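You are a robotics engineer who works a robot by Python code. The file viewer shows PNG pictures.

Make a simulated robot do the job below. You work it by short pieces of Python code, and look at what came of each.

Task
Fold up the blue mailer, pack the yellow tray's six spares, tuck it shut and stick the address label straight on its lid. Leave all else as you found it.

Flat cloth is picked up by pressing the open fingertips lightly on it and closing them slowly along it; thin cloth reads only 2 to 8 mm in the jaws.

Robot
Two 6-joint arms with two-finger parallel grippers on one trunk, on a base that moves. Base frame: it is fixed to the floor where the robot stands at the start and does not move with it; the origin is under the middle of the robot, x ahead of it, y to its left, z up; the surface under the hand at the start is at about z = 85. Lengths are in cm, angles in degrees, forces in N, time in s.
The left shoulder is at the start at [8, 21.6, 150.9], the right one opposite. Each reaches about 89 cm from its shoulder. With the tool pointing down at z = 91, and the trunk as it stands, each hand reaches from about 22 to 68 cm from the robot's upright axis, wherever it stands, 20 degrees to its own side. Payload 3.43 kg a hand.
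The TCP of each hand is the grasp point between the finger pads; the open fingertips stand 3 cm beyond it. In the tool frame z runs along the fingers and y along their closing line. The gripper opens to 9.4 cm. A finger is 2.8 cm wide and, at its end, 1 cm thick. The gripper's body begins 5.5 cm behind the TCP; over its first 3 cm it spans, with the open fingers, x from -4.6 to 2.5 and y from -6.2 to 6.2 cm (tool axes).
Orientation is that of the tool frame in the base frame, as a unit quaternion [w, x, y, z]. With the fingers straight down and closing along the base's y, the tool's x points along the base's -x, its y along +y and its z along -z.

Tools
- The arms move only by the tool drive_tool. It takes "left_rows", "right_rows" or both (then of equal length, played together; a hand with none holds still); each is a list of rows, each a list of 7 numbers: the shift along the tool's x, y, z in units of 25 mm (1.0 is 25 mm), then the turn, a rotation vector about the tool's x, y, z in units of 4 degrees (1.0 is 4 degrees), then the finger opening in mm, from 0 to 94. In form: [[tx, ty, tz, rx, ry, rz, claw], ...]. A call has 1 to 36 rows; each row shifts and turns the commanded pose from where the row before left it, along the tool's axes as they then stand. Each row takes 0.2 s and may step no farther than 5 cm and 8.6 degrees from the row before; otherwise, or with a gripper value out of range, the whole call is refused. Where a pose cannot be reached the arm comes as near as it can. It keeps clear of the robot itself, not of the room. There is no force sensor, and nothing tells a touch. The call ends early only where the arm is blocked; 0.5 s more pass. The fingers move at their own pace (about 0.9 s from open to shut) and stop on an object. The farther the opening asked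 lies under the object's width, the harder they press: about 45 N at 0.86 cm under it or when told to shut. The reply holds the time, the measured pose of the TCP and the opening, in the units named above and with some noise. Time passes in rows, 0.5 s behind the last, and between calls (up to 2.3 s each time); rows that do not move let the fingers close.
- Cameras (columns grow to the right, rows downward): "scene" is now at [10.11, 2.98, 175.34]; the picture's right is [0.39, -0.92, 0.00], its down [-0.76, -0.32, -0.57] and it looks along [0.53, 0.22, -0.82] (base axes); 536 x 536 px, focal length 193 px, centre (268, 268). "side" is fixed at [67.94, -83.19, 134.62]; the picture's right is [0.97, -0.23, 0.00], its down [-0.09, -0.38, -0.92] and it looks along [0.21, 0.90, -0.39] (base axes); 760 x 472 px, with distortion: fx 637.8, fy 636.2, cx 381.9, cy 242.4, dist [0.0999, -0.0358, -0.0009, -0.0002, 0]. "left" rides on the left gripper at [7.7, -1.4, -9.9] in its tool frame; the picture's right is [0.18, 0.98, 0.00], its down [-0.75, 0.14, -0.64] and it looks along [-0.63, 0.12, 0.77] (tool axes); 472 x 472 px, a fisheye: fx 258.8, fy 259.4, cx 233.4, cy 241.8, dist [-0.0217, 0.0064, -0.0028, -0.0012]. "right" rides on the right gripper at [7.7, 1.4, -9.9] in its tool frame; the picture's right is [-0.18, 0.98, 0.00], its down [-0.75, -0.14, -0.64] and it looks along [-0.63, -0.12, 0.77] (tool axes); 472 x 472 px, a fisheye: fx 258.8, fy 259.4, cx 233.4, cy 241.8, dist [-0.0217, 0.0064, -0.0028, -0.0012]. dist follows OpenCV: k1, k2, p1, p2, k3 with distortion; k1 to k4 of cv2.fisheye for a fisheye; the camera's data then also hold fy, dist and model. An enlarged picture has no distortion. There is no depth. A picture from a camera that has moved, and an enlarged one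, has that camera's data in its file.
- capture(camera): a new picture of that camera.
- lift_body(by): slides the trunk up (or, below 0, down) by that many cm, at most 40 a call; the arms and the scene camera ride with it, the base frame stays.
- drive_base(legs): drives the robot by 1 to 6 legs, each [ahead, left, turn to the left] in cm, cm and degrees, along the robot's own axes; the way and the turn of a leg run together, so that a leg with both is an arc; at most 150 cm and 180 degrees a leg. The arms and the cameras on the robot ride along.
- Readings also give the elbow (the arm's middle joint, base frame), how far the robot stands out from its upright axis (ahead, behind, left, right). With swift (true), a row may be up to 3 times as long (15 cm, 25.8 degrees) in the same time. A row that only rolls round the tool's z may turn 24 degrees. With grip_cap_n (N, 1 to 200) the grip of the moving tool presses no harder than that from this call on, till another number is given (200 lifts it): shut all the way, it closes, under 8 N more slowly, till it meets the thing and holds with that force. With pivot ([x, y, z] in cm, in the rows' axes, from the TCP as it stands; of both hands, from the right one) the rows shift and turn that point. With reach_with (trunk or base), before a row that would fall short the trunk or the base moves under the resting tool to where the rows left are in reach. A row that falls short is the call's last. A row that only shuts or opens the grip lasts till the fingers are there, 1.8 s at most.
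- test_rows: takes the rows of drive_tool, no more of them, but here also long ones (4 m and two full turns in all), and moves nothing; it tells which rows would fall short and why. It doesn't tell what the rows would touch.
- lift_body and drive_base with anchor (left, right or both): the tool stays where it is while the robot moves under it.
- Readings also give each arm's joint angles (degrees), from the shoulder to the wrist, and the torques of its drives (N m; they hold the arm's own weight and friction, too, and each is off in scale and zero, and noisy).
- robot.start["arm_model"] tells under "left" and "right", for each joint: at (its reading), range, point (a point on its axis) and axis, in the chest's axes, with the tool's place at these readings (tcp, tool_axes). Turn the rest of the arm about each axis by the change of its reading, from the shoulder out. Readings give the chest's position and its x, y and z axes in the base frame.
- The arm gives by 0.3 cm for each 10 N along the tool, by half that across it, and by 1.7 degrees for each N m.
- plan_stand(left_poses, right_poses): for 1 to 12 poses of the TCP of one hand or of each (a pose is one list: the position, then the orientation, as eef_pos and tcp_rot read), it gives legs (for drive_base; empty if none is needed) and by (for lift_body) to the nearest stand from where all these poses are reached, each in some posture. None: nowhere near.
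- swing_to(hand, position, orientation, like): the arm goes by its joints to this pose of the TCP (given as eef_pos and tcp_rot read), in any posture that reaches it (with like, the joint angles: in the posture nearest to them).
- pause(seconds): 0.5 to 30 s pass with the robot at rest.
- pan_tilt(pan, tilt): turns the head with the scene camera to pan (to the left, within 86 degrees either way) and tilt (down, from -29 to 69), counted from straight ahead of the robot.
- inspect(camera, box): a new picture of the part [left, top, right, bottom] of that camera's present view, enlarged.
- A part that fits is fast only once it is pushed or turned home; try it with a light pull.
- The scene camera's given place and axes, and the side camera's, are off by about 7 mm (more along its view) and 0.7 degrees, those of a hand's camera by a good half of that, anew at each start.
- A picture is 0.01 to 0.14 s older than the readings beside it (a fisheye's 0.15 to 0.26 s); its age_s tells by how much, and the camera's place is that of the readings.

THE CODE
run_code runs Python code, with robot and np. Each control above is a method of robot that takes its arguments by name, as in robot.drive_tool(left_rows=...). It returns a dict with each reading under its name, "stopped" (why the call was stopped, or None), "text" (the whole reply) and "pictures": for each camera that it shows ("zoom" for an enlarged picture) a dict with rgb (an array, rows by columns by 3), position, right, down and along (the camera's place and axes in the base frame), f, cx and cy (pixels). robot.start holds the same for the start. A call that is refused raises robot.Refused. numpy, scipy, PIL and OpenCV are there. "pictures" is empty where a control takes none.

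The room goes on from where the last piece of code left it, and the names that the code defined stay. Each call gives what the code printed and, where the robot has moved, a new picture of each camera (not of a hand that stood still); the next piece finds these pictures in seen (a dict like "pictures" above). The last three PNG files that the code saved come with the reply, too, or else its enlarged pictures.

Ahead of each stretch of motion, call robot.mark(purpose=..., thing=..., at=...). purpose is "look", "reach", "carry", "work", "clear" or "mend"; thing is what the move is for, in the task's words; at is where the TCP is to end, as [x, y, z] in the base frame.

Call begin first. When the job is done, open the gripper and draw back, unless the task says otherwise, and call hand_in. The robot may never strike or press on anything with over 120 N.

Request:
begin()

```text
The code runs in /workdir/runs/start0.
time: 0.0
left_eef_pos: [31.06, 67.51, 103.48]
left_tcp_rot: [0.0, 0.0, 1.0, -0.001]
left_opening: 9.4
left_joint angles: [63.4, 26.8, 0.0, 76.7, 0.0, -103.5, -63.4]
left_joint torques: [0.41, 14.17, -0.13, 4.74, 0.03, 0.03, -0.07]
left_elbow: [16.82, 39.19, 120.21]
right_eef_pos: [55.45, -41.16, 103.55]
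right_tcp_rot: [0.001, 0.0, 1.0, 0.0]
right_opening: 9.38
right_joint angles: [22.5, 26.8, 0.0, 76.8, 0.0, -103.6, -22.5]
right_joint torques: [1.39, 17.82, -0.92, 5.92, 0.04, -0.31, 0.18]
right_elbow: [26.22, -29.32, 120.14]
trunk travel left (down, up): [-84.0, 0.0]
robot x, y, heading: [-0.08, -0.08, 0.1]
stands out: [60.5, 33.2, 73.7, 47.4]
chest position: [0.05, 0.03, 150.79]
chest axes: [[1.0, 0.0, -0.0002], [0.0, 1.0, -0.0001], [0.0002, 0.0001, 1.0]]
head pan, tilt: [22.8, 55.1]
at 0 s; pictures: scene, right, left, side
```

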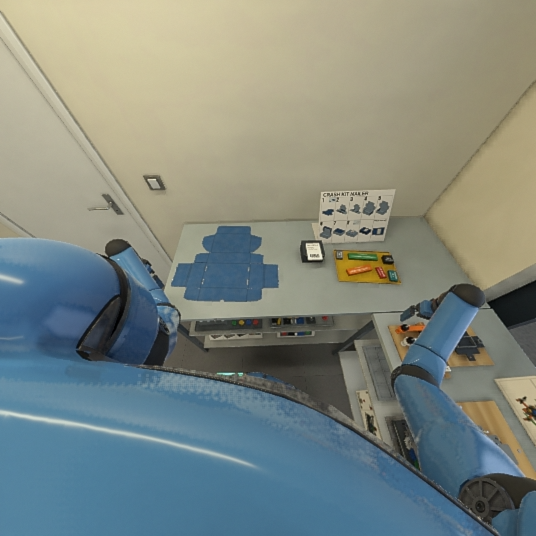

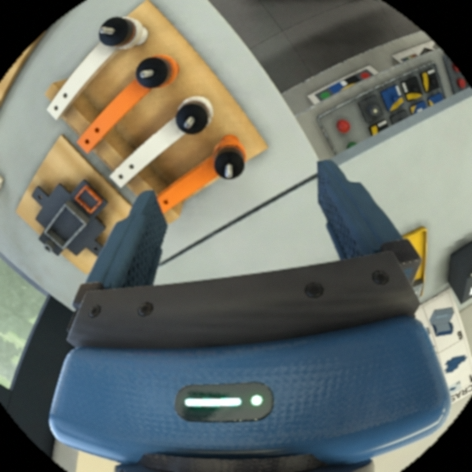

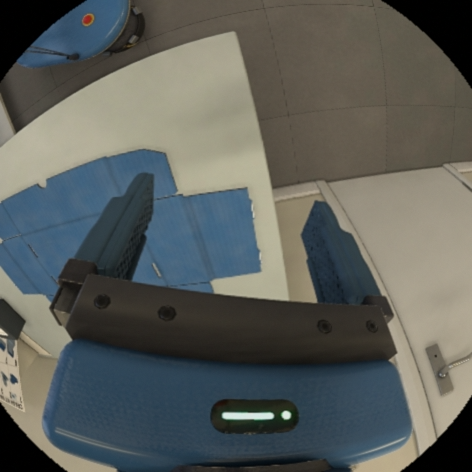

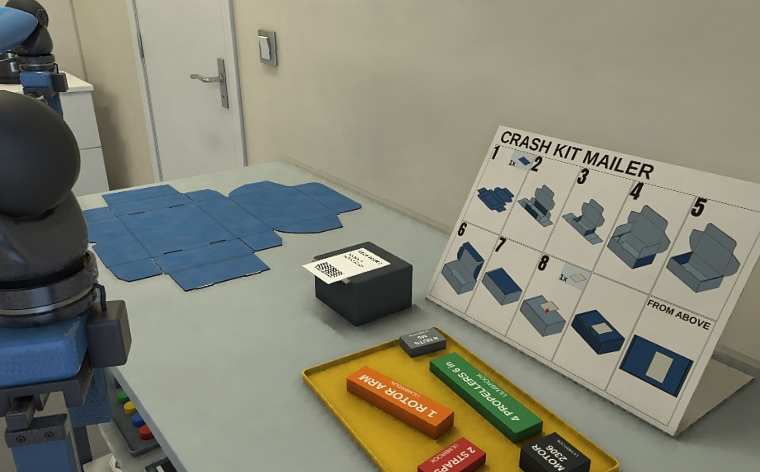

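```python
import numpy as np, cv2
from PIL import Image
print(robot.start.keys())
print(robot.start['arm_model'])
for k,v in robot.start['pictures'].items():
    print(k,{a:(b if a!='rgb' else b.shape) for a,b in v.items()})
r=robot.inspect(camera='side',box=[420,110,760,450])
Image.fromarray(r['pictures']['zoom']['rgb']).save('a.png')
print({a:(b if a!='rgb' else b.shape) for a,b in r['pictures']['zoom'].items()})
r=robot.inspect(camera='scene',box=[160,205,295,320])
Image.fromarray(r['pictures']['zoom']['rgb']).save('b.png')
r=robot.inspect(camera='scene',box=[290,180,415,300])
Image.fromarray(r['pictures']['zoom']['rgb']).save('c.png')
```

```text
dict_keys(['stopped', 'text', 'time', 'left_eef_pos', 'left_tcp_rot', 'left_opening', 'left_joint angles', 'left_joint torques', 'left_elbow', 'right_eef_pos', 'right_tcp_rot', 'right_opening', 'right_joint angles', 'right_joint torques', 'right_elbow', 'trunk travel left (down, up)', 'robot x, y, heading', 'stands out', 'chest position', 'chest axes', 'head pan, tilt', 'pictures', 'arm_model'])
{'left': {'at': [63.42, 26.8, 0.0, 76.72, 0.0, -103.51, -63.42], 'range': [[-107.0, 107.0], [-66.0, 124.0], [0.0, 0.0], [2.0, 147.0], [-164.0, 164.0], [-115.0, 115.0], [-172.0, 172.0]], 'point': [[7.97, 21.55, 10.21], [7.97, 21.55, 0.02], [10.16, 25.94, -9.68], [16.76, 39.13, -30.65], [21.57, 48.74, -31.88], [30.97, 67.51, -26.82], [30.97, 67.51, -33.82]], 'axis': [[-0.0002, -0.0001, 1.0], [0.8943, -0.4474, 0.0002], [0.0, 0.0, 0.0], [0.8943, -0.4474, 0.0002], [-0.435, -0.8695, -0.2339], [0.8943, -0.4474, 0.0001], [-0.0002, -0.0002, 1.0]], 'slides': [False, False, False, False, False, False, False], 'tcp': [30.97, 67.52, -47.32], 'tool_axes': [[-1.0, 0.0, -0.0002], [0.0, 1.0, 0.0002], [0.0002, 0.0002, -1.0]]}, 'right': {'at': [22.52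, 26.81, 0.0, 76.76, -0.01, -103.56, -22.52], 'range': [[-107.0, 107.0], [-66.0, 124.0], [0.0, 0.0], [2.0, 147.0], [-164.0, 164.0], [-115.0, 115.0], [-172.0, 172.0]], 'point': [[7.97, -21.57, 10.21], [7.97, -21.57, 0.02], [12.5, -23.45, -9.68], [26.13, -29.1, -30.65], [36.05, -33.21, -31.87], [55.44, -41.25, -26.79], [55.44, -41.25, -33.79]], 'axis': [[0.0002, 0.0001, -1.0], [-0.383, -0.9237, -0.0001], [0.0, 0.0, 0.0], [-0.383, -0.9237, -0.0001], [0.8979, -0.3723, 0.2348], [-0.383, -0.9237, 0.0], [0.0003, -0.0001, -1.0]], 'slides': [False, False, False, False, False, False, False], 'tcp': [55.45, -41.25, -47.29], 'tool_axes': [[-1.0, 0.0, -0.0003], [0.0, 1.0, -0.0001], [0.0003, -0.0001, -1.0]]}}
scene {'position': array([ 10.11,   2.98, 175.34]), 'right': array([ 0.3869, -0.9221,  0.    ]), 'down': array([-0.7561, -0.3172, -0.5725]), 'along': array([ 0.5279,  0.2215, -0.8199]), 'f': 193.3, 'cx': 268.0, 'cy': 268.0, 'age_s': 0.039, 'rgb': (536, 536, 3)}
right {'position': array([ 47.64, -39.77, 113.57]), 'right': array([ 0.1846,  0.9828, -0.0018]), 'down': array([ 0.7535, -0.1403,  0.6423]), 'along': array([ 0.631 , -0.1199, -0.7664]), 'f': 258.8, 'cx': 233.4, 'cy': 241.8, 'fy': 259.4, 'dist': array([-0.0217,  0.0064, -0.0028, -0.0012]), 'model': 'fisheye', 'age_s': 0.221, 'rgb': (472, 472, 3)}
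left {'position': array([ 23.25,  66.08, 113.34]), 'right': array([-1.833e-01,  9.830e-01, -9.000e-04]), 'down': array([0.7532, 0.141 , 0.6424]), 'along': array([ 0.6317,  0.1171, -0.7663]), 'f': 258.8, 'cx': 233.4, 'cy': 241.8, 'fy': 259.4, 'dist': array([-0.0217,  0.0064, -0.0028, -0.0012]), 'model': 'fisheye', 'age_s': 0.2, 'rgb': (472, 472, 3)}
side {'position': array([ 67.94, -83.19, 134.62]), 'right': array([ 0.9739, -0.2268,  0.    ]), 'down': array([-0.0892, -0.3832, -0.9194]), 'along': array([ 0.2085,  0.8954, -0.3934]), 'f': 637.8, 'cx': 381.9, 'cy': 242.4, 'fy': 636.2, 'dist': array([ 0.0999, -0.0358, -0.0009, -0.0002,  0.    ]), 'model': 'radial', 'age_s': 0.034, 'rgb': (472, 760, 3)}
{'position': array([ 67.94, -83.19, 134.62]), 'right': array([ 0.9739, -0.2268,  0.    ]), 'down': array([-0.0892, -0.3832, -0.9194]), 'along': array([ 0.2085,  0.8954, -0.3934]), 'f': 891.2, 'cx': 217.4, 'cy': 184.4, 'age_s': 0.034, 'rgb': (473, 760, 3)}
at 0 s; pictures: a.png, b.png, c.png
```

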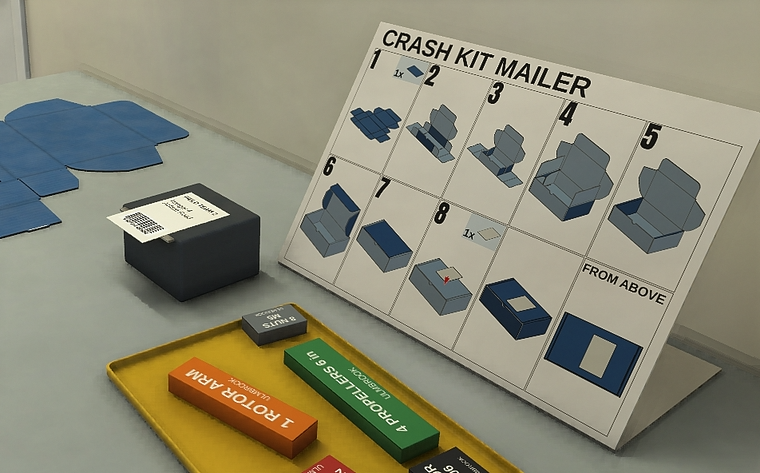

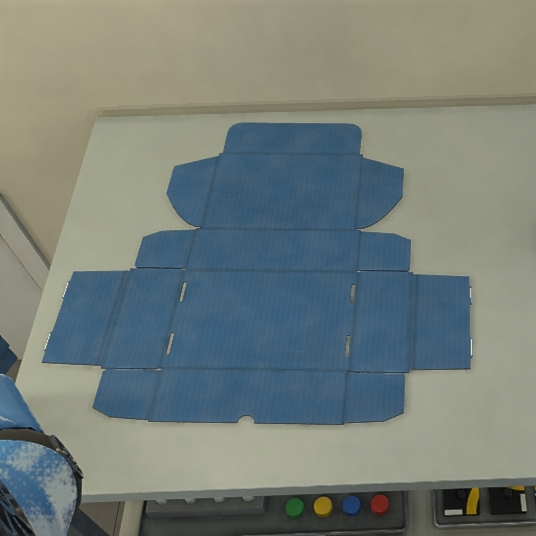

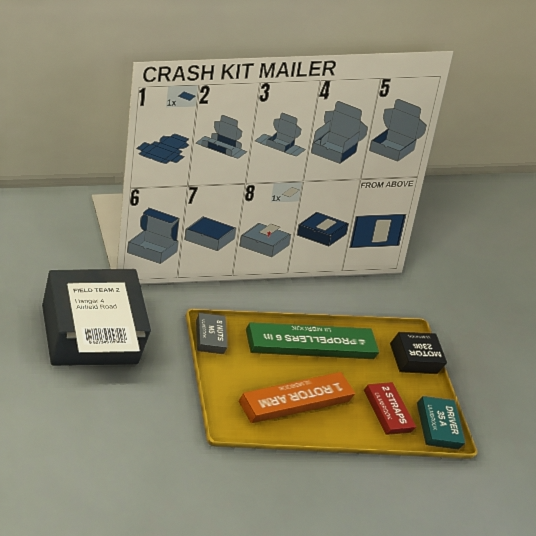

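```python
r=robot.inspect(camera='side',box=[470,140,620,260])
Image.fromarray(r['pictures']['zoom']['rgb']).save('a.png')
r=robot.inspect(camera='side',box=[600,170,750,320])
Image.fromarray(r['pictures']['zoom']['rgb']).save('b.png')
r=robot.inspect(camera='side',box=[430,215,600,350])
Image.fromarray(r['pictures']['zoom']['rgb']).save('c.png')
```

```text
at 0 s; pictures: a.png, b.png, c.png
```

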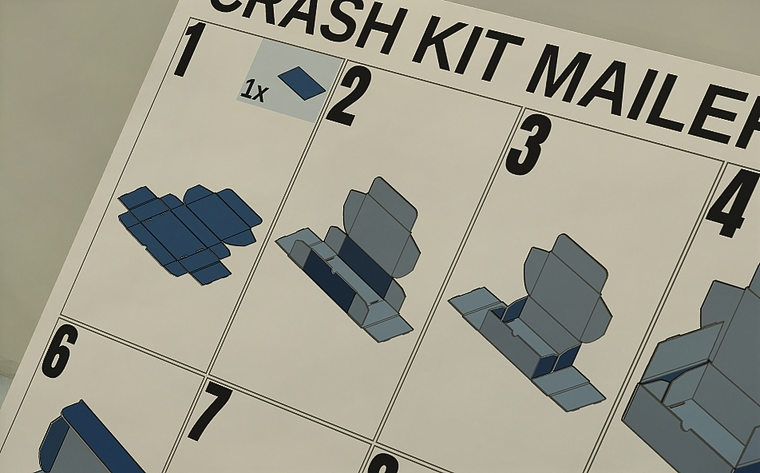

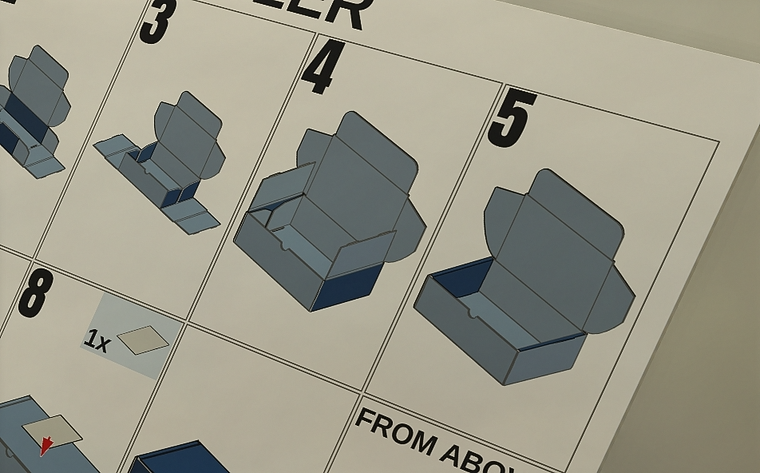

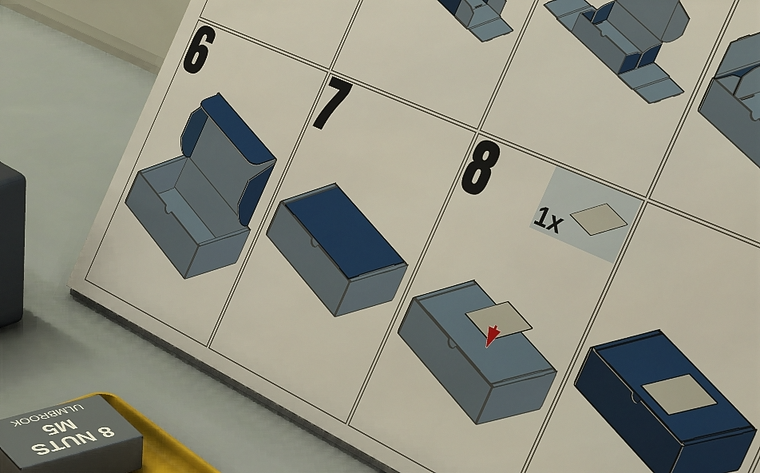

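```python
r=robot.inspect(camera='side',box=[560,280,720,410])
Image.fromarray(r['pictures']['zoom']['rgb']).save('a.png')
r=robot.inspect(camera='side',box=[290,225,430,335])
Image.fromarray(r['pictures']['zoom']['rgb']).save('b.png')
r=robot.inspect(camera='side',box=[75,160,375,310])
Image.fromarray(r['pictures']['zoom']['rgb']).save('c.png')
```

```text
at 0 s; pictures: a.png, b.png, c.png
```

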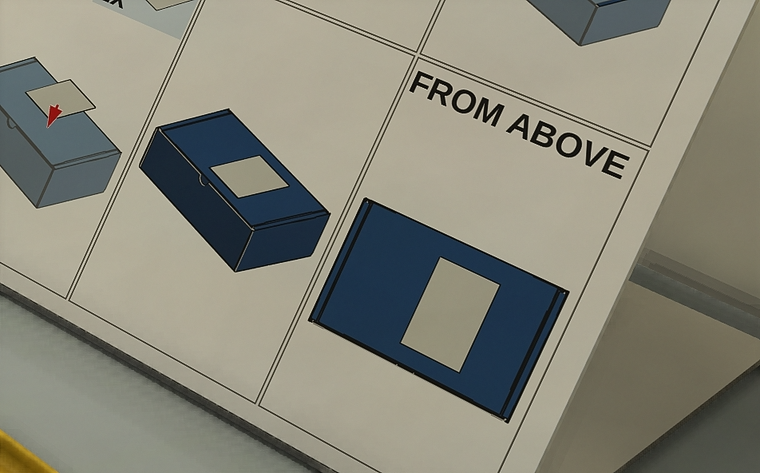

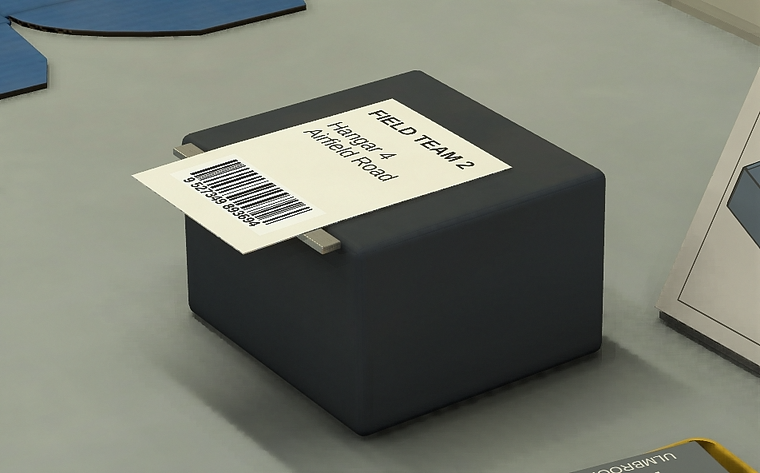

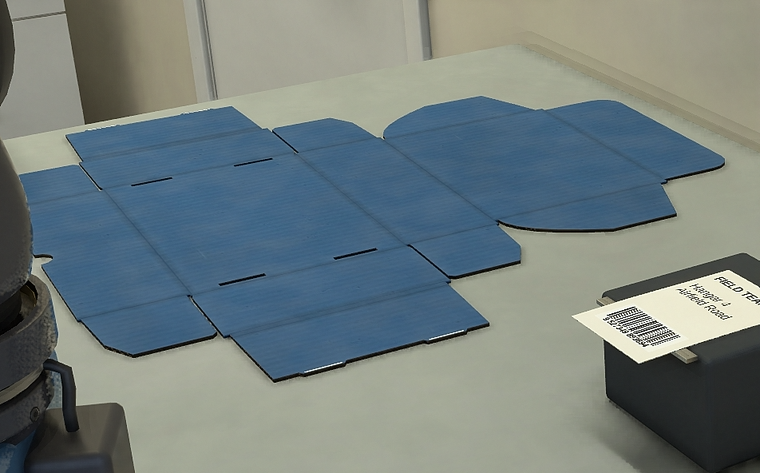

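```python
import numpy as np, cv2
from PIL import Image, ImageDraw
from scipy.spatial.transform import Rotation as Rot
np.set_printoptions(precision=2,suppress=True,linewidth=160)
def camR(p):
    M=np.array([p['right'],p['down'],p['along']],float)
    U,S,Vt=np.linalg.svd(M); return U@Vt
def proj(p,P):
    P=np.asarray(P,float); sh=P.shape[:-1]; P=P.reshape(-1,3)
    c=(P-np.array(p['position']))@camR(p).T
    fx=p['f']; fy=p.get('fy',fx); m=p.get('model')
    if m=='fisheye':
        r=np.hypot(c[:,0],c[:,1]); th=np.arctan2(r,c[:,2]); k=p['dist']
        thd=th*(1+k[0]*th**2+k[1]*th**4+k[2]*th**6+k[3]*th**8)
        s=thd/np.maximum(r,1e-9); x=c[:,0]*s; y=c[:,1]*s
    else:
        z=np.where(c[:,2]>1e-3,c[:,2],1e-3)
        x=c[:,0]/z; y=c[:,1]/z
        if m=='radial':
            k=p['dist']; r2=x*x+y*y; d=1+k[0]*r2+k[1]*r2**2+k[4]*r2**3
            x,y=x*d+2*k[2]*x*y+k[3]*(r2+2*x*x), y*d+k[2]*(r2+2*y*y)+2*k[3]*x*y
    return np.stack([fx*x+p['cx'],fy*y+p['cy']],-1).reshape(sh+(2,))
def ray(p,uv):
    fx=p['f']; fy=p.get('fy',fx); m=p.get('model')
    K=np.array([[fx,0,p['cx']],[0,fy,p['cy']],[0,0,1.]])
    a=np.array(uv,float).reshape(1,1,2)
    if m=='fisheye':
        x=(uv[0]-p['cx'])/fx; y=(uv[1]-p['cy'])/fy; thd=np.hypot(x,y); th=thd; k=p['dist']
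        for i in range(20): th=thd/(1+k[0]*th**2+k[1]*th**4+k[2]*th**6+k[3]*th**8)
        c=np.array([x/max(thd,1e-9)*np.sin(th),y/max(thd,1e-9)*np.sin(th),np.cos(th)])
    elif m=='radial':
        n=cv2.undistortPoints(a,K,np.array(p['dist'],float)).ravel(); c=np.array([n[0],n[1],1])
    else: c=np.array([(uv[0]-p['cx'])/fx,(uv[1]-p['cy'])/fy,1])
    d=camR(p).T@c; return np.array(p['position'],float), d/np.linalg.norm(d)
def onz(p,uv,z):
    o,d=ray(p,uv); return o+d*(z-o[2])/d[2]
def tri(*obs):
    A=np.zeros((3,3)); b=np.zeros(3); rs=[]
    for p,uv in obs:
        o,d=ray(p,uv); M=np.eye(3)-np.outer(d,d); A+=M; b+=M@o; rs.append((o,M))
    X=np.linalg.solve(A,b); return X,[round(float(np.linalg.norm(M@(X-o))),2) for o,M in rs]
def zoom(cam,box,name=None):
    p=robot.inspect(camera=cam,box=[int(b) for b in box])['pictures']['zoom']
    if name: Image.fromarray(p['rgb']).save(name)
    return p
Z1=zoom('scene',[160,205,295,320]); Z2=zoom('side',[75,160,375,310])
pairs={'side R inner far':((469,276),(489,324)),'side R inner near':((470,368),(274,379)),'side L inner far':((73,271),(232,106)),'side L inner near':((42,363),(66,136)),
'wing R':((403,169),(676,214)),'ear back R':((410,270),(450,276)),'tuck base R':((361,154),(665,181)),'tuck base L':((221,154),(545,110))}
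for k,(a,b) in pairs.items():
    print(k,tri((Z1,a),(Z2,b)),onz(Z1,a,85.3),onz(Z2,b,85.3))
S0=robot.start['pictures']
for uv in [(96,117),(85,495),(535,478),(535,103)]: print(onz(Z1,uv,85))
```

```text
side R inner far (array([72.22, 22.76, 85.14]), [0.41, 0.41]) [72.59 22.88 85.3 ] [71.87 21.82 85.3 ]
side R inner near (array([58.04, 17.14, 85.31]), [0.39, 0.39]) [58.46 17.3  85.3 ] [57.76 16.65 85.3 ]
side L inner far (array([51.15, 76.38, 85.34]), [0.05, 0.05]) [51.12 76.37 85.3 ] [51.17 76.6  85.3 ]
side L inner near (array([37.  , 70.53, 85.35]), [0.06, 0.06]) [36.96 70.53 85.3 ] [37.   70.82 85.3 ]
wing R (array([88.34, 40.34, 84.98]), [0.2, 0.2]) [88.32 40.3  85.3 ] [88.02 39.17 85.3 ]
ear back R (array([69.87, 31.04, 85.38]), [0.29, 0.29]) [70.27 31.19 85.3 ] [69.65 30.76 85.3 ]
tuck base R (array([88.73, 48.02, 85.01]), [0.2, 0.2]) [88.74 47.98 85.3 ] [88.4  46.85 85.3 ]
tuck base L (array([80.39, 69.46, 84.89]), [0.15, 0.15]) [79.89 69.06 85.3 ] [80.42 68.52 85.3 ]
[79.45 93.57 85.  ]
[24.26 54.03 85.  ]
[47.36  4.49 85.  ]
[111.73  25.69  85.  ]
at 0 s; pictures: 011_zoom.png, 012_zoom.png
```

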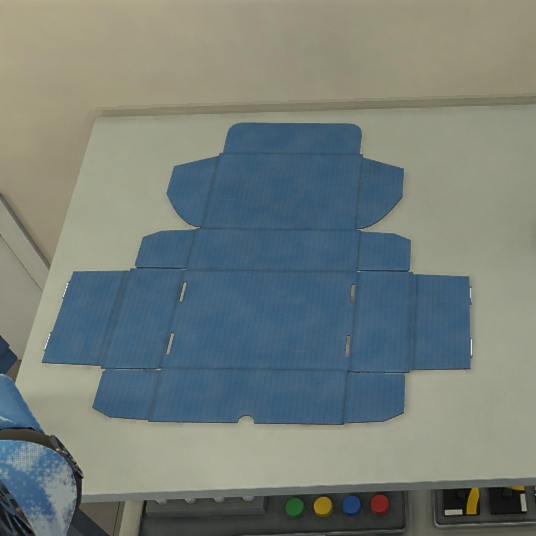

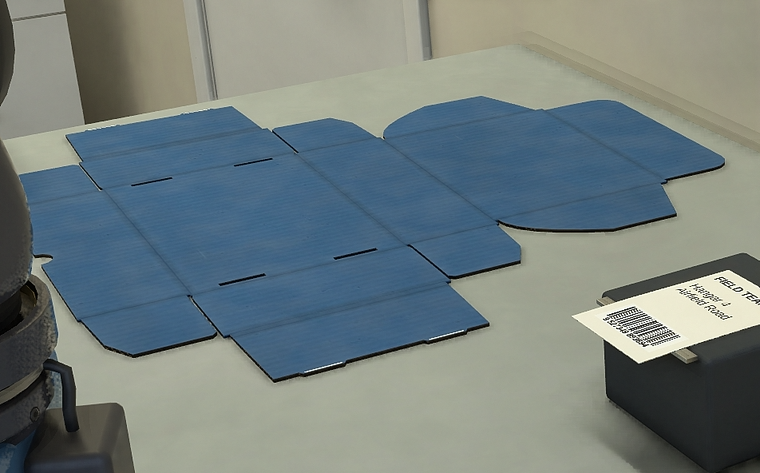

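```python
class Frame:
    def __init__(s,o,deg):
        s.o=np.array(o,float); s.deg=deg; s.R=Rot.from_euler('z',deg,degrees=True).as_matrix()
    def w(s,p): return np.asarray(p,float)@s.R.T+s.o
    def l(s,P): return (np.asarray(P,float)-s.o)@s.R
B=Frame([54.6,46.7,85.0],21.5)
def ortho(p,F,z,ur,vr,s=14,grid=5,name=None):
    us=np.arange(ur[1],ur[0],-1/s); vs=np.arange(vr[1],vr[0],-1/s)
    V,U=np.meshgrid(vs,us); P=F.w(np.stack([U,V,np.full_like(U,z)],-1))
    uv=proj(p,P).astype(np.float32)
    im=cv2.remap(np.ascontiguousarray(p['rgb']),uv[...,0],uv[...,1],cv2.INTER_CUBIC)
    im=Image.fromarray(im); d=ImageDraw.Draw(im,'RGBA')
    if grid:
        for u in np.arange(np.ceil(ur[0]/grid)*grid,ur[1],grid):
            y=(ur[1]-u)*s; d.line([(0,y),(im.size[0],y)],fill=(255,255,0,60)); d.text((2,y),'%g'%u,fill=(255,0,0,255))
        for v in np.arange(np.ceil(vr[0]/grid)*grid,vr[1],grid):
            x=(vr[1]-v)*s; d.line([(x,0),(x,im.size[1])],fill=(255,255,0,60)); d.text((x+1,2),'%g'%v,fill=(255,0,0,255))
    if name: im.save(name)
    return im
ortho(Z1,B,0.3,(-26,44),(-34,34),s=15,name='a.png')
ortho(Z2,B,0.3,(-26,44),(-34,34),s=15,name='b.png')
ortho(S0['left'],B,0.3,(-26,20),(-20,40),s=17,name='c.png')
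```

```text
at 0 s; pictures: a.png, b.png, c.png
```

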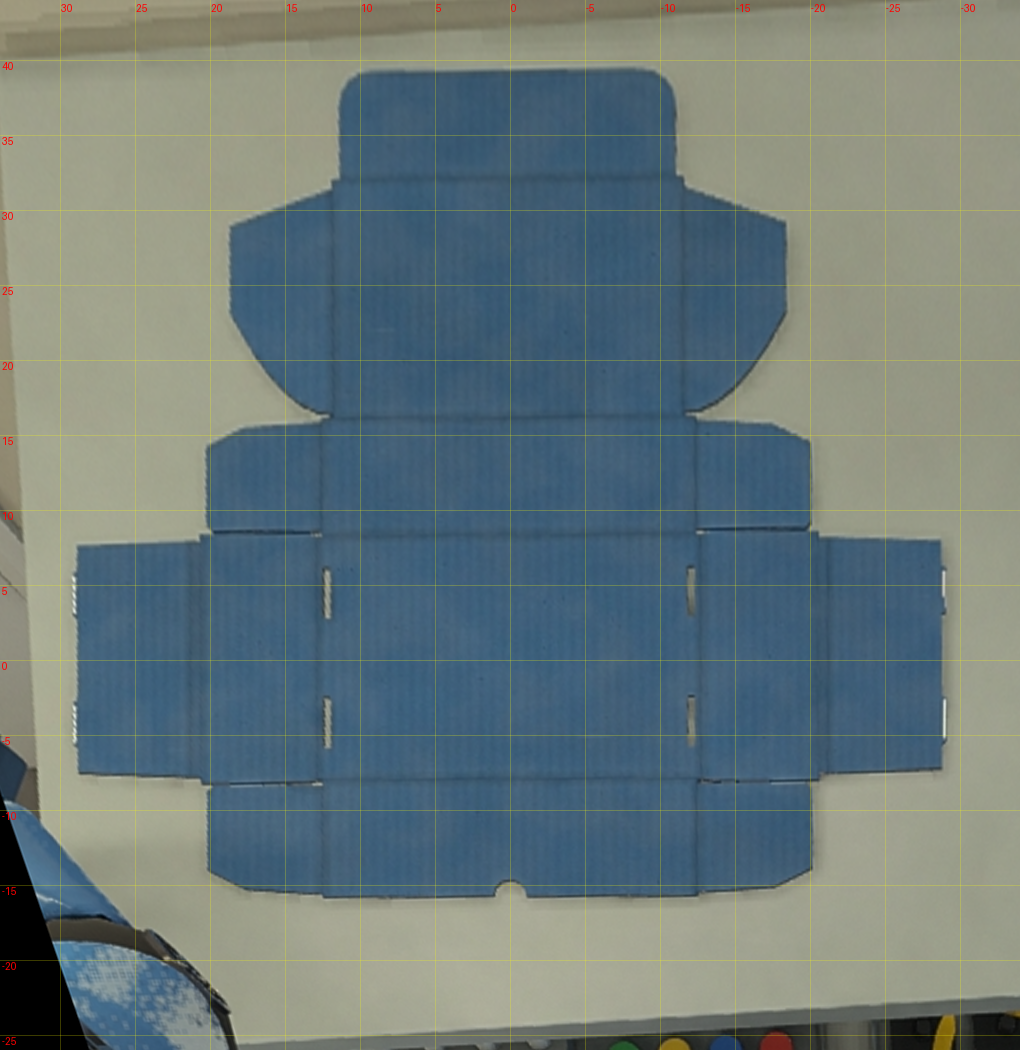

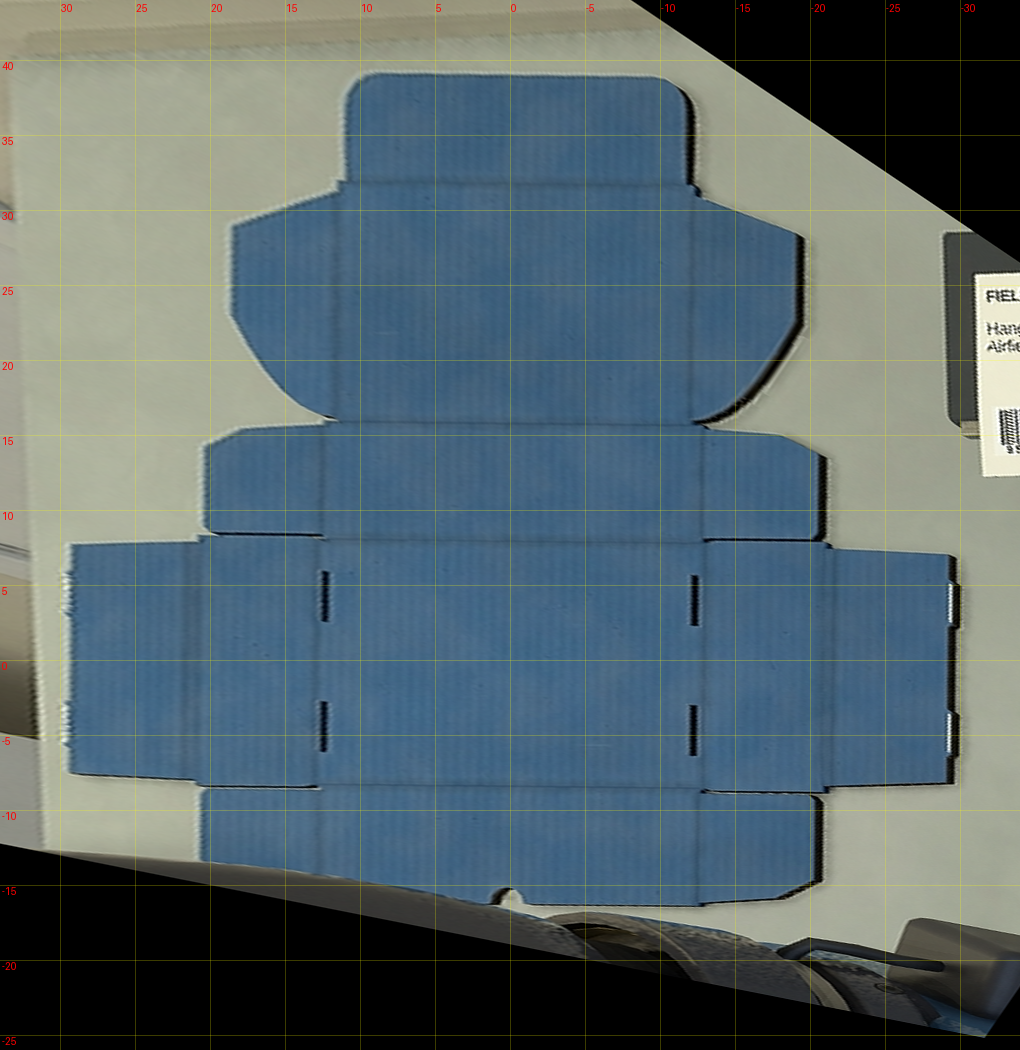

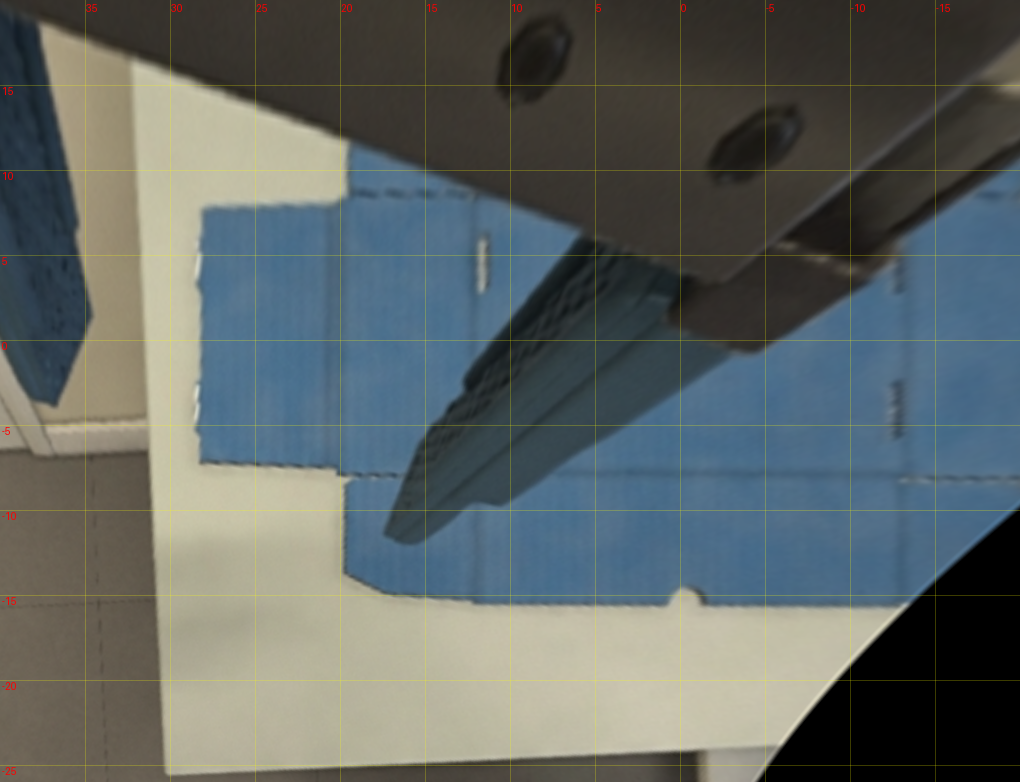

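```python
zoom('left',[60,160,200,300],'a.png')
zoom('right',[300,140,440,280],'b.png')
zoom('side',[150,240,280,300],'c.png')
```

```text
at 0 s; pictures: a.png, b.png, c.png
```

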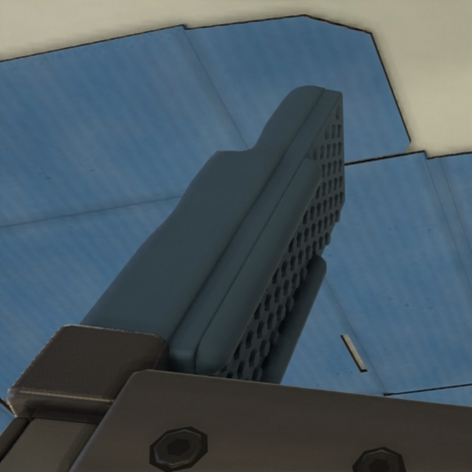

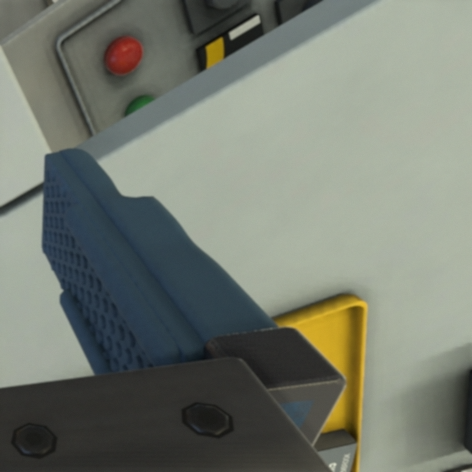

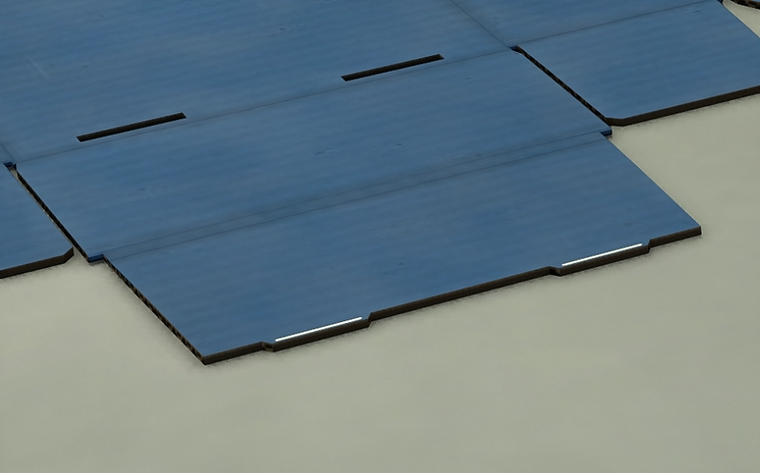

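```python
zoom('side',[0,0,140,150],'a.png')
zoom('scene',[385,275,475,365],'b.png')
zoom('scene',[130,290,330,400],'c.png')
```

```text
at 0 s; pictures: a.png, b.png, c.png
```

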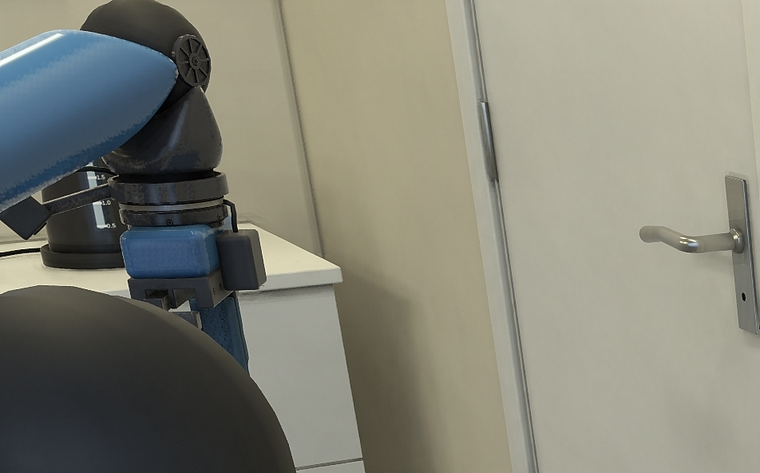

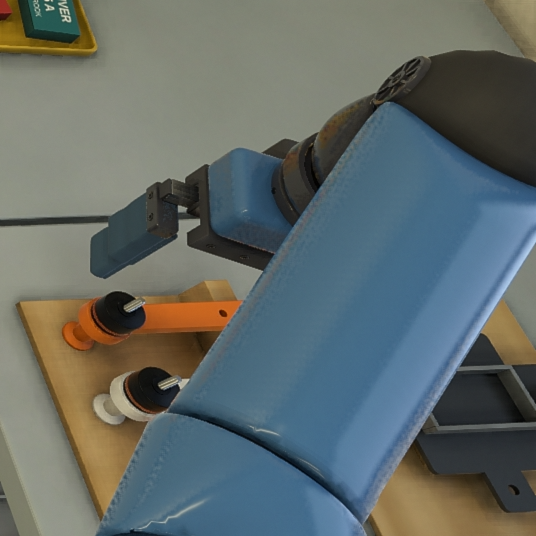

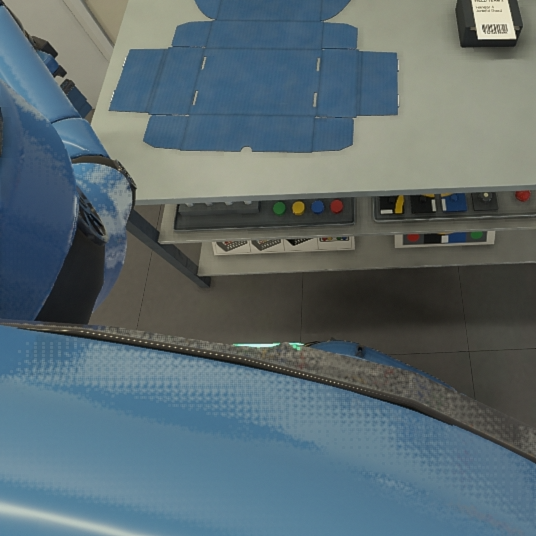

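```python
def q2R(q): return Rot.from_quat([q[1],q[2],q[3],q[0]]).as_matrix()
def R2q(R):
    q=Rot.from_matrix(R).as_quat(); return [float(q[3]),float(q[0]),float(q[1]),float(q[2])]
ST=robot.start
def toolplane(p,hand,x,yr,zr,s=60,name=None,st=None):
    st=st or ST
    Rt=q2R(st[hand+'_tcp_rot']); t=np.array(st[hand+'_eef_pos'])
    ys=np.arange(yr[0],yr[1],1/s); zs=np.arange(zr[1],zr[0],-1/s)
    Y,Zz=np.meshgrid(ys,zs); P=np.stack([np.full_like(Y,x),Y,Zz],-1)@Rt.T+t
    uv=proj(p,P).astype(np.float32)
    im=Image.fromarray(cv2.remap(np.ascontiguousarray(p['rgb']),uv[...,0],uv[...,1],cv2.INTER_CUBIC)); d=ImageDraw.Draw(im,'RGBA')
    for y in np.arange(np.ceil(yr[0]),yr[1]):
        X=(y-yr[0])*s; d.line([(X,0),(X,im.size[1])],fill=(255,255,0,70)); d.text((X+1,2),'%g'%y,fill=(255,0,0,255))
    for z in np.arange(np.ceil(zr[0]),zr[1]):
        Yp=(zr[1]-z)*s; d.line([(0,Yp),(im.size[0],Yp)],fill=(255,255,0,70)); d.text((1,Yp),'%g'%z,fill=(255,0,0,255))
    if name: im.save(name)
    return im
pl=zoom('left',[60,160,200,300]); pr=zoom('right',[300,140,440,280])
a=toolplane(pl,'left',1.4,(-9,-2),(-7,5)); b=toolplane(pr,'right',1.4,(2,9),(-7,5))
im=Image.new('RGB',(a.size[0]*2,a.size[1])); im.paste(a,(0,0)); im.paste(b,(a.size[0],0)); im.save('a.png')
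Z3=zoom('scene',[290,180,415,300])
ortho(Z3,B,0.3,(-15,35),(-95,-35),s=16,name='b.png')
```

```text
at 0 s; pictures: a.png, b.png
```

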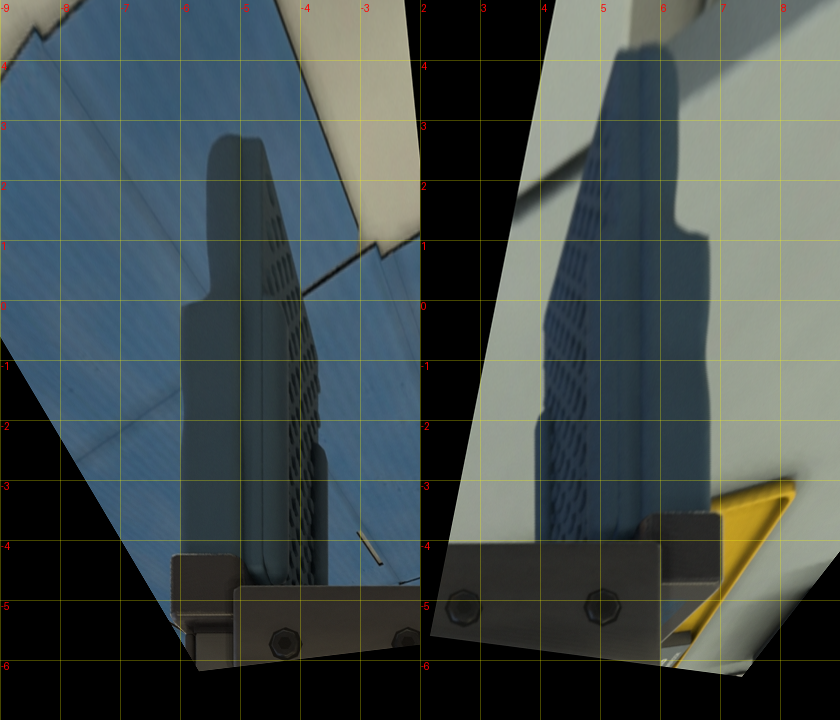

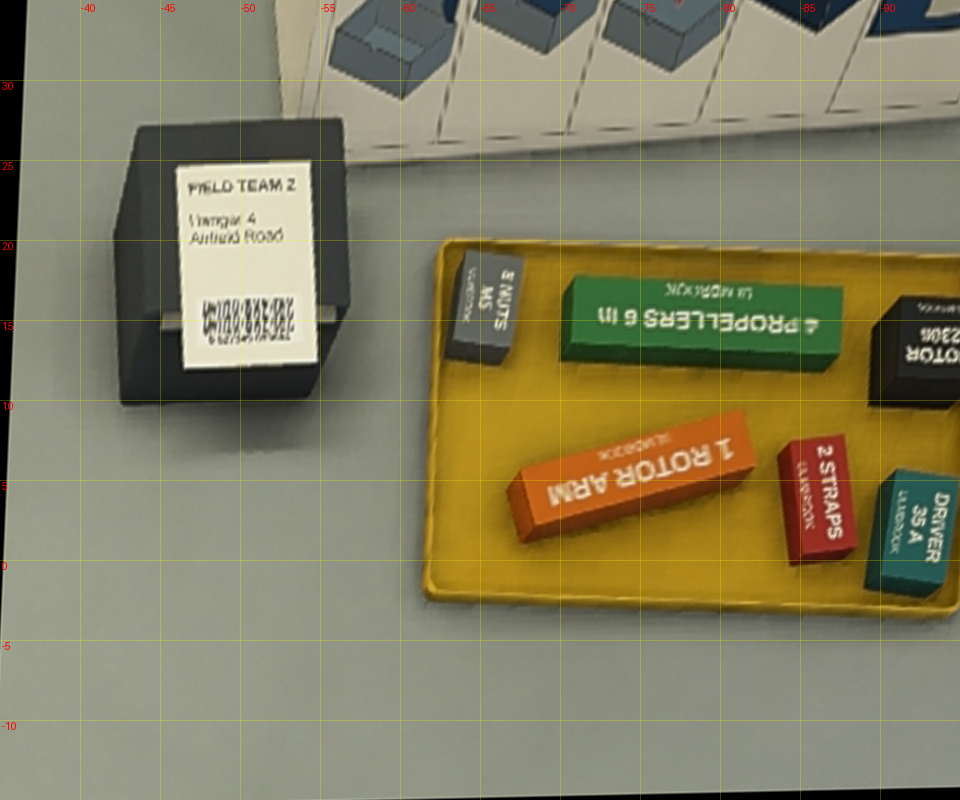

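```python
T=Frame([54.6,46.7,85.0],24.5)
ortho(S0['scene'],T,0.0,(-130,50),(-140,60),s=5,grid=10,name='a.png')
W=Frame([0,0,0],0)
a=ortho(S0['left'],W,25,(-50,70),(-50,70),s=4.5,grid=10); b=ortho(S0['scene'],W,25,(-50,70),(-50,70),s=4.5,grid=10)
im=Image.new('RGB',(a.size[0]*2,a.size[1])); im.paste(a,(0,0)); im.paste(b,(a.size[0],0)); im.save('b.png')
print(T.l([0,0,85]))
AM=robot.start['arm_model']
IDX=[0,1,3,4,5,6]
def fk_chest(hand,q,allpts=False):
    m=AM[hand]; R=np.eye(3); t=np.zeros(3); pts=[]; axs=[]
    for j,i in enumerate(IDX):
        a=np.array(m['axis'][i]); a=a/np.linalg.norm(a); p=np.array(m['point'][i])
        pts.append(R@p+t); axs.append(R@a)
        Rj=Rot.from_rotvec(a*np.radians(q[j]-m['at'][i])).as_matrix()
        t=R@(p-Rj@p)+t; R=R@Rj
    P=R@np.array(m['tcp'])+t; Rt=R@np.array(m['tool_axes']).T
    return (P,Rt,np.array(pts),np.array(axs)) if allpts else (P,Rt)
def ik(hand,P,Rt,chest,q0,it=60):
    Pc=chest.l(P); Rc=chest.R.T@Rt; q=np.array(q0,float)
    lo=np.array([AM[hand]['range'][i][0] for i in IDX]); hi=np.array([AM[hand]['range'][i][1] for i in IDX])
    for k in range(it):
        p,R,pts,axs=fk_chest(hand,q,True)
        e=np.r_[Pc-p,20*Rot.from_matrix(Rc@R.T).as_rotvec()]
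        if np.linalg.norm(e)<0.01: break
        J=np.r_[np.cross(axs,p-pts).T,20*axs.T]
        dq=np.degrees(np.linalg.solve(J.T@J+0.5*np.eye(6),J.T@e)); dq*=min(1,20/np.abs(dq).max())
        q=np.clip(q+dq,lo,hi)
    return q,float(np.linalg.norm(e)),float(np.min(np.minimum(q-lo,hi-q)))
def qnow(hand,st=None): return np.array((st or ST)[hand+'_joint angles'])[IDX]
for h in ('left','right'): print(fk_chest(h,qnow(h)))
```

```text
[-69.05 -19.85   0.  ]
(array([ 30.99,  67.51, -47.33]), array([[-1.,  0.,  0.],
       [ 0.,  1.,  0.],
       [-0.,  0., -1.]]))
(array([ 55.45, -41.23, -47.28]), array([[-1., -0.,  0.],
       [-0.,  1.,  0.],
       [-0.,  0., -1.]]))
at 0 s; pictures: a.png, b.png
```

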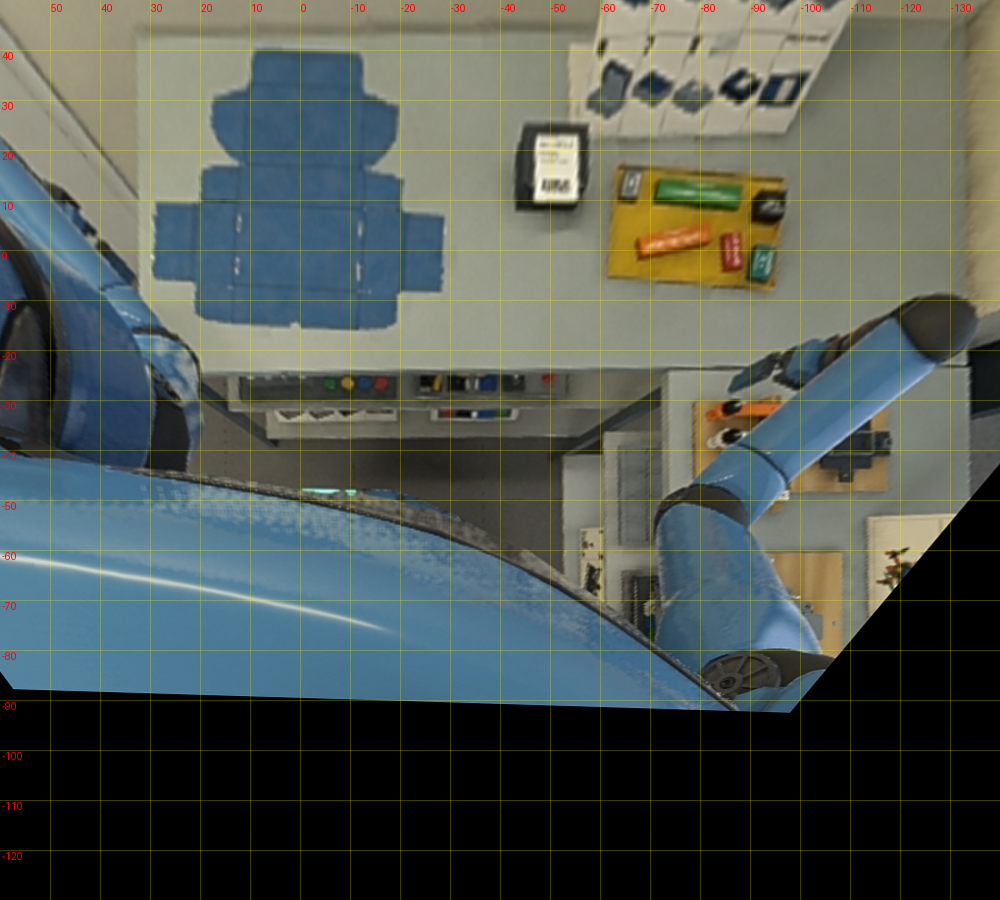

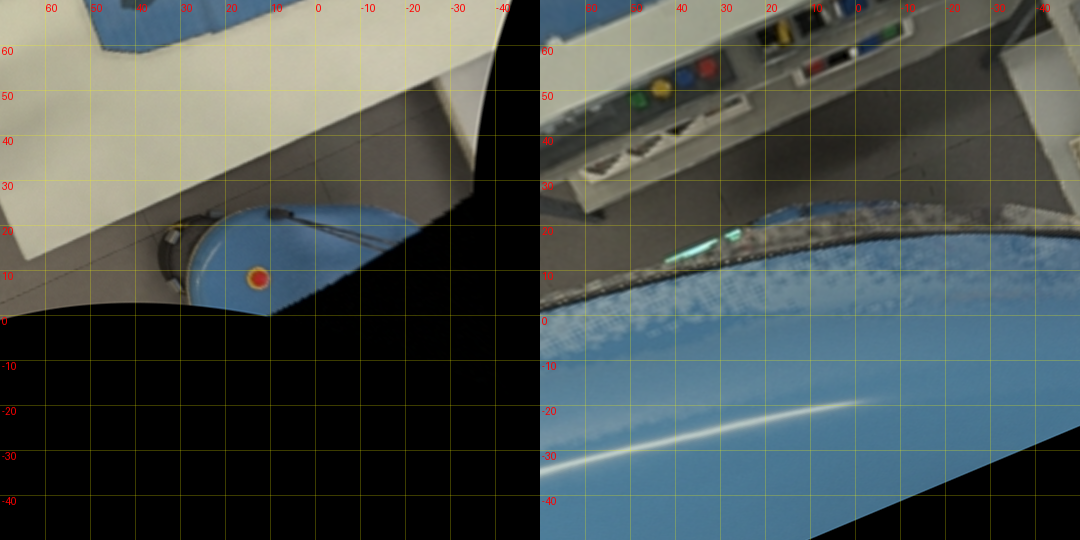

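```python
def nrm(v): v=np.array(v,float); return v/np.linalg.norm(v)
def rv(axis,deg): return Rot.from_rotvec(nrm(axis)*np.radians(deg)).as_matrix()
R0=np.array([[-1.,0,0],[0,1,0],[0,0,-1]])   # down, camera toward -u
U_,V_,Z_=np.eye(3)
def ori(yaw=0,fwd=0,left=0):
    # yaw about vertical first; then fingers lean forward (+u) by fwd, then toward +v by left
    return rv(U_,left)@rv(V_,-fwd)@rv(Z_,yaw)@R0
for dz in (0,-10,-20,-30):
    ch=Frame([0,0,150.8+dz],0)
    for z in (88,96,105):
        s=''
        for d in range(10,72,4):
            q,e,m=ik('left',np.array([8+d,21.6,z]),ori(),ch,[0,26,76,0,-100,0])
            s+=' %d:%s'%(d,'%d'%m if e<0.1 else '-')
        print(dz,z,s)
```

```text
0 88  10:27 14:33 18:33 22:31 26:29 30:29 34:29 38:30 42:32 46:35 50:40 54:- 58:- 62:- 66:- 70:-
0 96  10:17 14:19 18:19 22:17 26:15 30:14 34:14 38:15 42:17 46:19 50:23 54:28 58:29 62:- 66:- 70:-
0 105  10:0 14:4 18:2 22:0 26:- 30:- 34:- 38:- 42:1 46:4 50:7 54:12 58:18 62:28 66:- 70:-
-10 88  10:13 14:16 18:15 22:13 26:11 30:11 34:11 38:11 42:13 46:16 50:19 54:24 58:32 62:- 66:- 70:-
-10 96  10:- 14:2 18:0 22:- 26:- 30:- 34:- 38:- 42:0 46:2 50:5 54:10 58:16 62:25 66:- 70:-
-10 105  10:- 14:- 18:- 22:- 26:- 30:- 34:- 38:- 42:- 46:- 50:- 54:- 58:2 62:9 66:23 70:-
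-20 88  10:- 14:- 18:- 22:- 26:- 30:- 34:- 38:- 42:- 46:- 50:2 54:7 58:13 62:21 66:- 70:-
-20 96  10:- 14:- 18:- 22:- 26:- 30:- 34:- 38:- 42:- 46:- 50:- 54:- 58:0 62:8 66:21 70:-
-20 105  10:- 14:- 18:- 22:- 26:- 30:- 34:- 38:- 42:- 46:- 50:- 54:- 58:- 62:- 66:7 70:-
-30 88  10:- 14:- 18:- 22:- 26:- 30:- 34:- 38:- 42:- 46:- 50:- 54:- 58:- 62:5 66:17 70:-
-30 96  10:- 14:- 18:- 22:- 26:- 30:- 34:- 38:- 42:- 46:- 50:- 54:- 58:- 62:- 66:6 70:-
-30 105  10:- 14:- 18:- 22:- 26:- 30:- 34:- 38:- 42:- 46:- 50:- 54:- 58:- 62:- 66:- 70:-
at 0 s; pictures: none, as the robot has not moved
```

```python
zoom('left',[330,60,472,260],'a.png')
print('cab floor corner',T.l(onz(S0['left'],(447,166),0)),T.l(onz(S0['left'],(465,185),0)))
for z in (80,85,90,95): print(z,T.l(onz(S0['side'],(93,85),z)))
Z4=zoom('side',[290,300,640,472],'b.png')
Z5=zoom('scene',[325,235,410,295],'c.png')
```

```text
cab floor corner [ 45.14 145.71 -85.  ] [ 61.   168.56 -85.  ]
80 [ 43.83 218.32  -5.  ]
85 [ 36.   187.01   0.  ]
90 [ 28.17 155.7    5.  ]
95 [ 20.33 124.39  10.  ]
at 0 s; pictures: a.png, b.png, c.png
```

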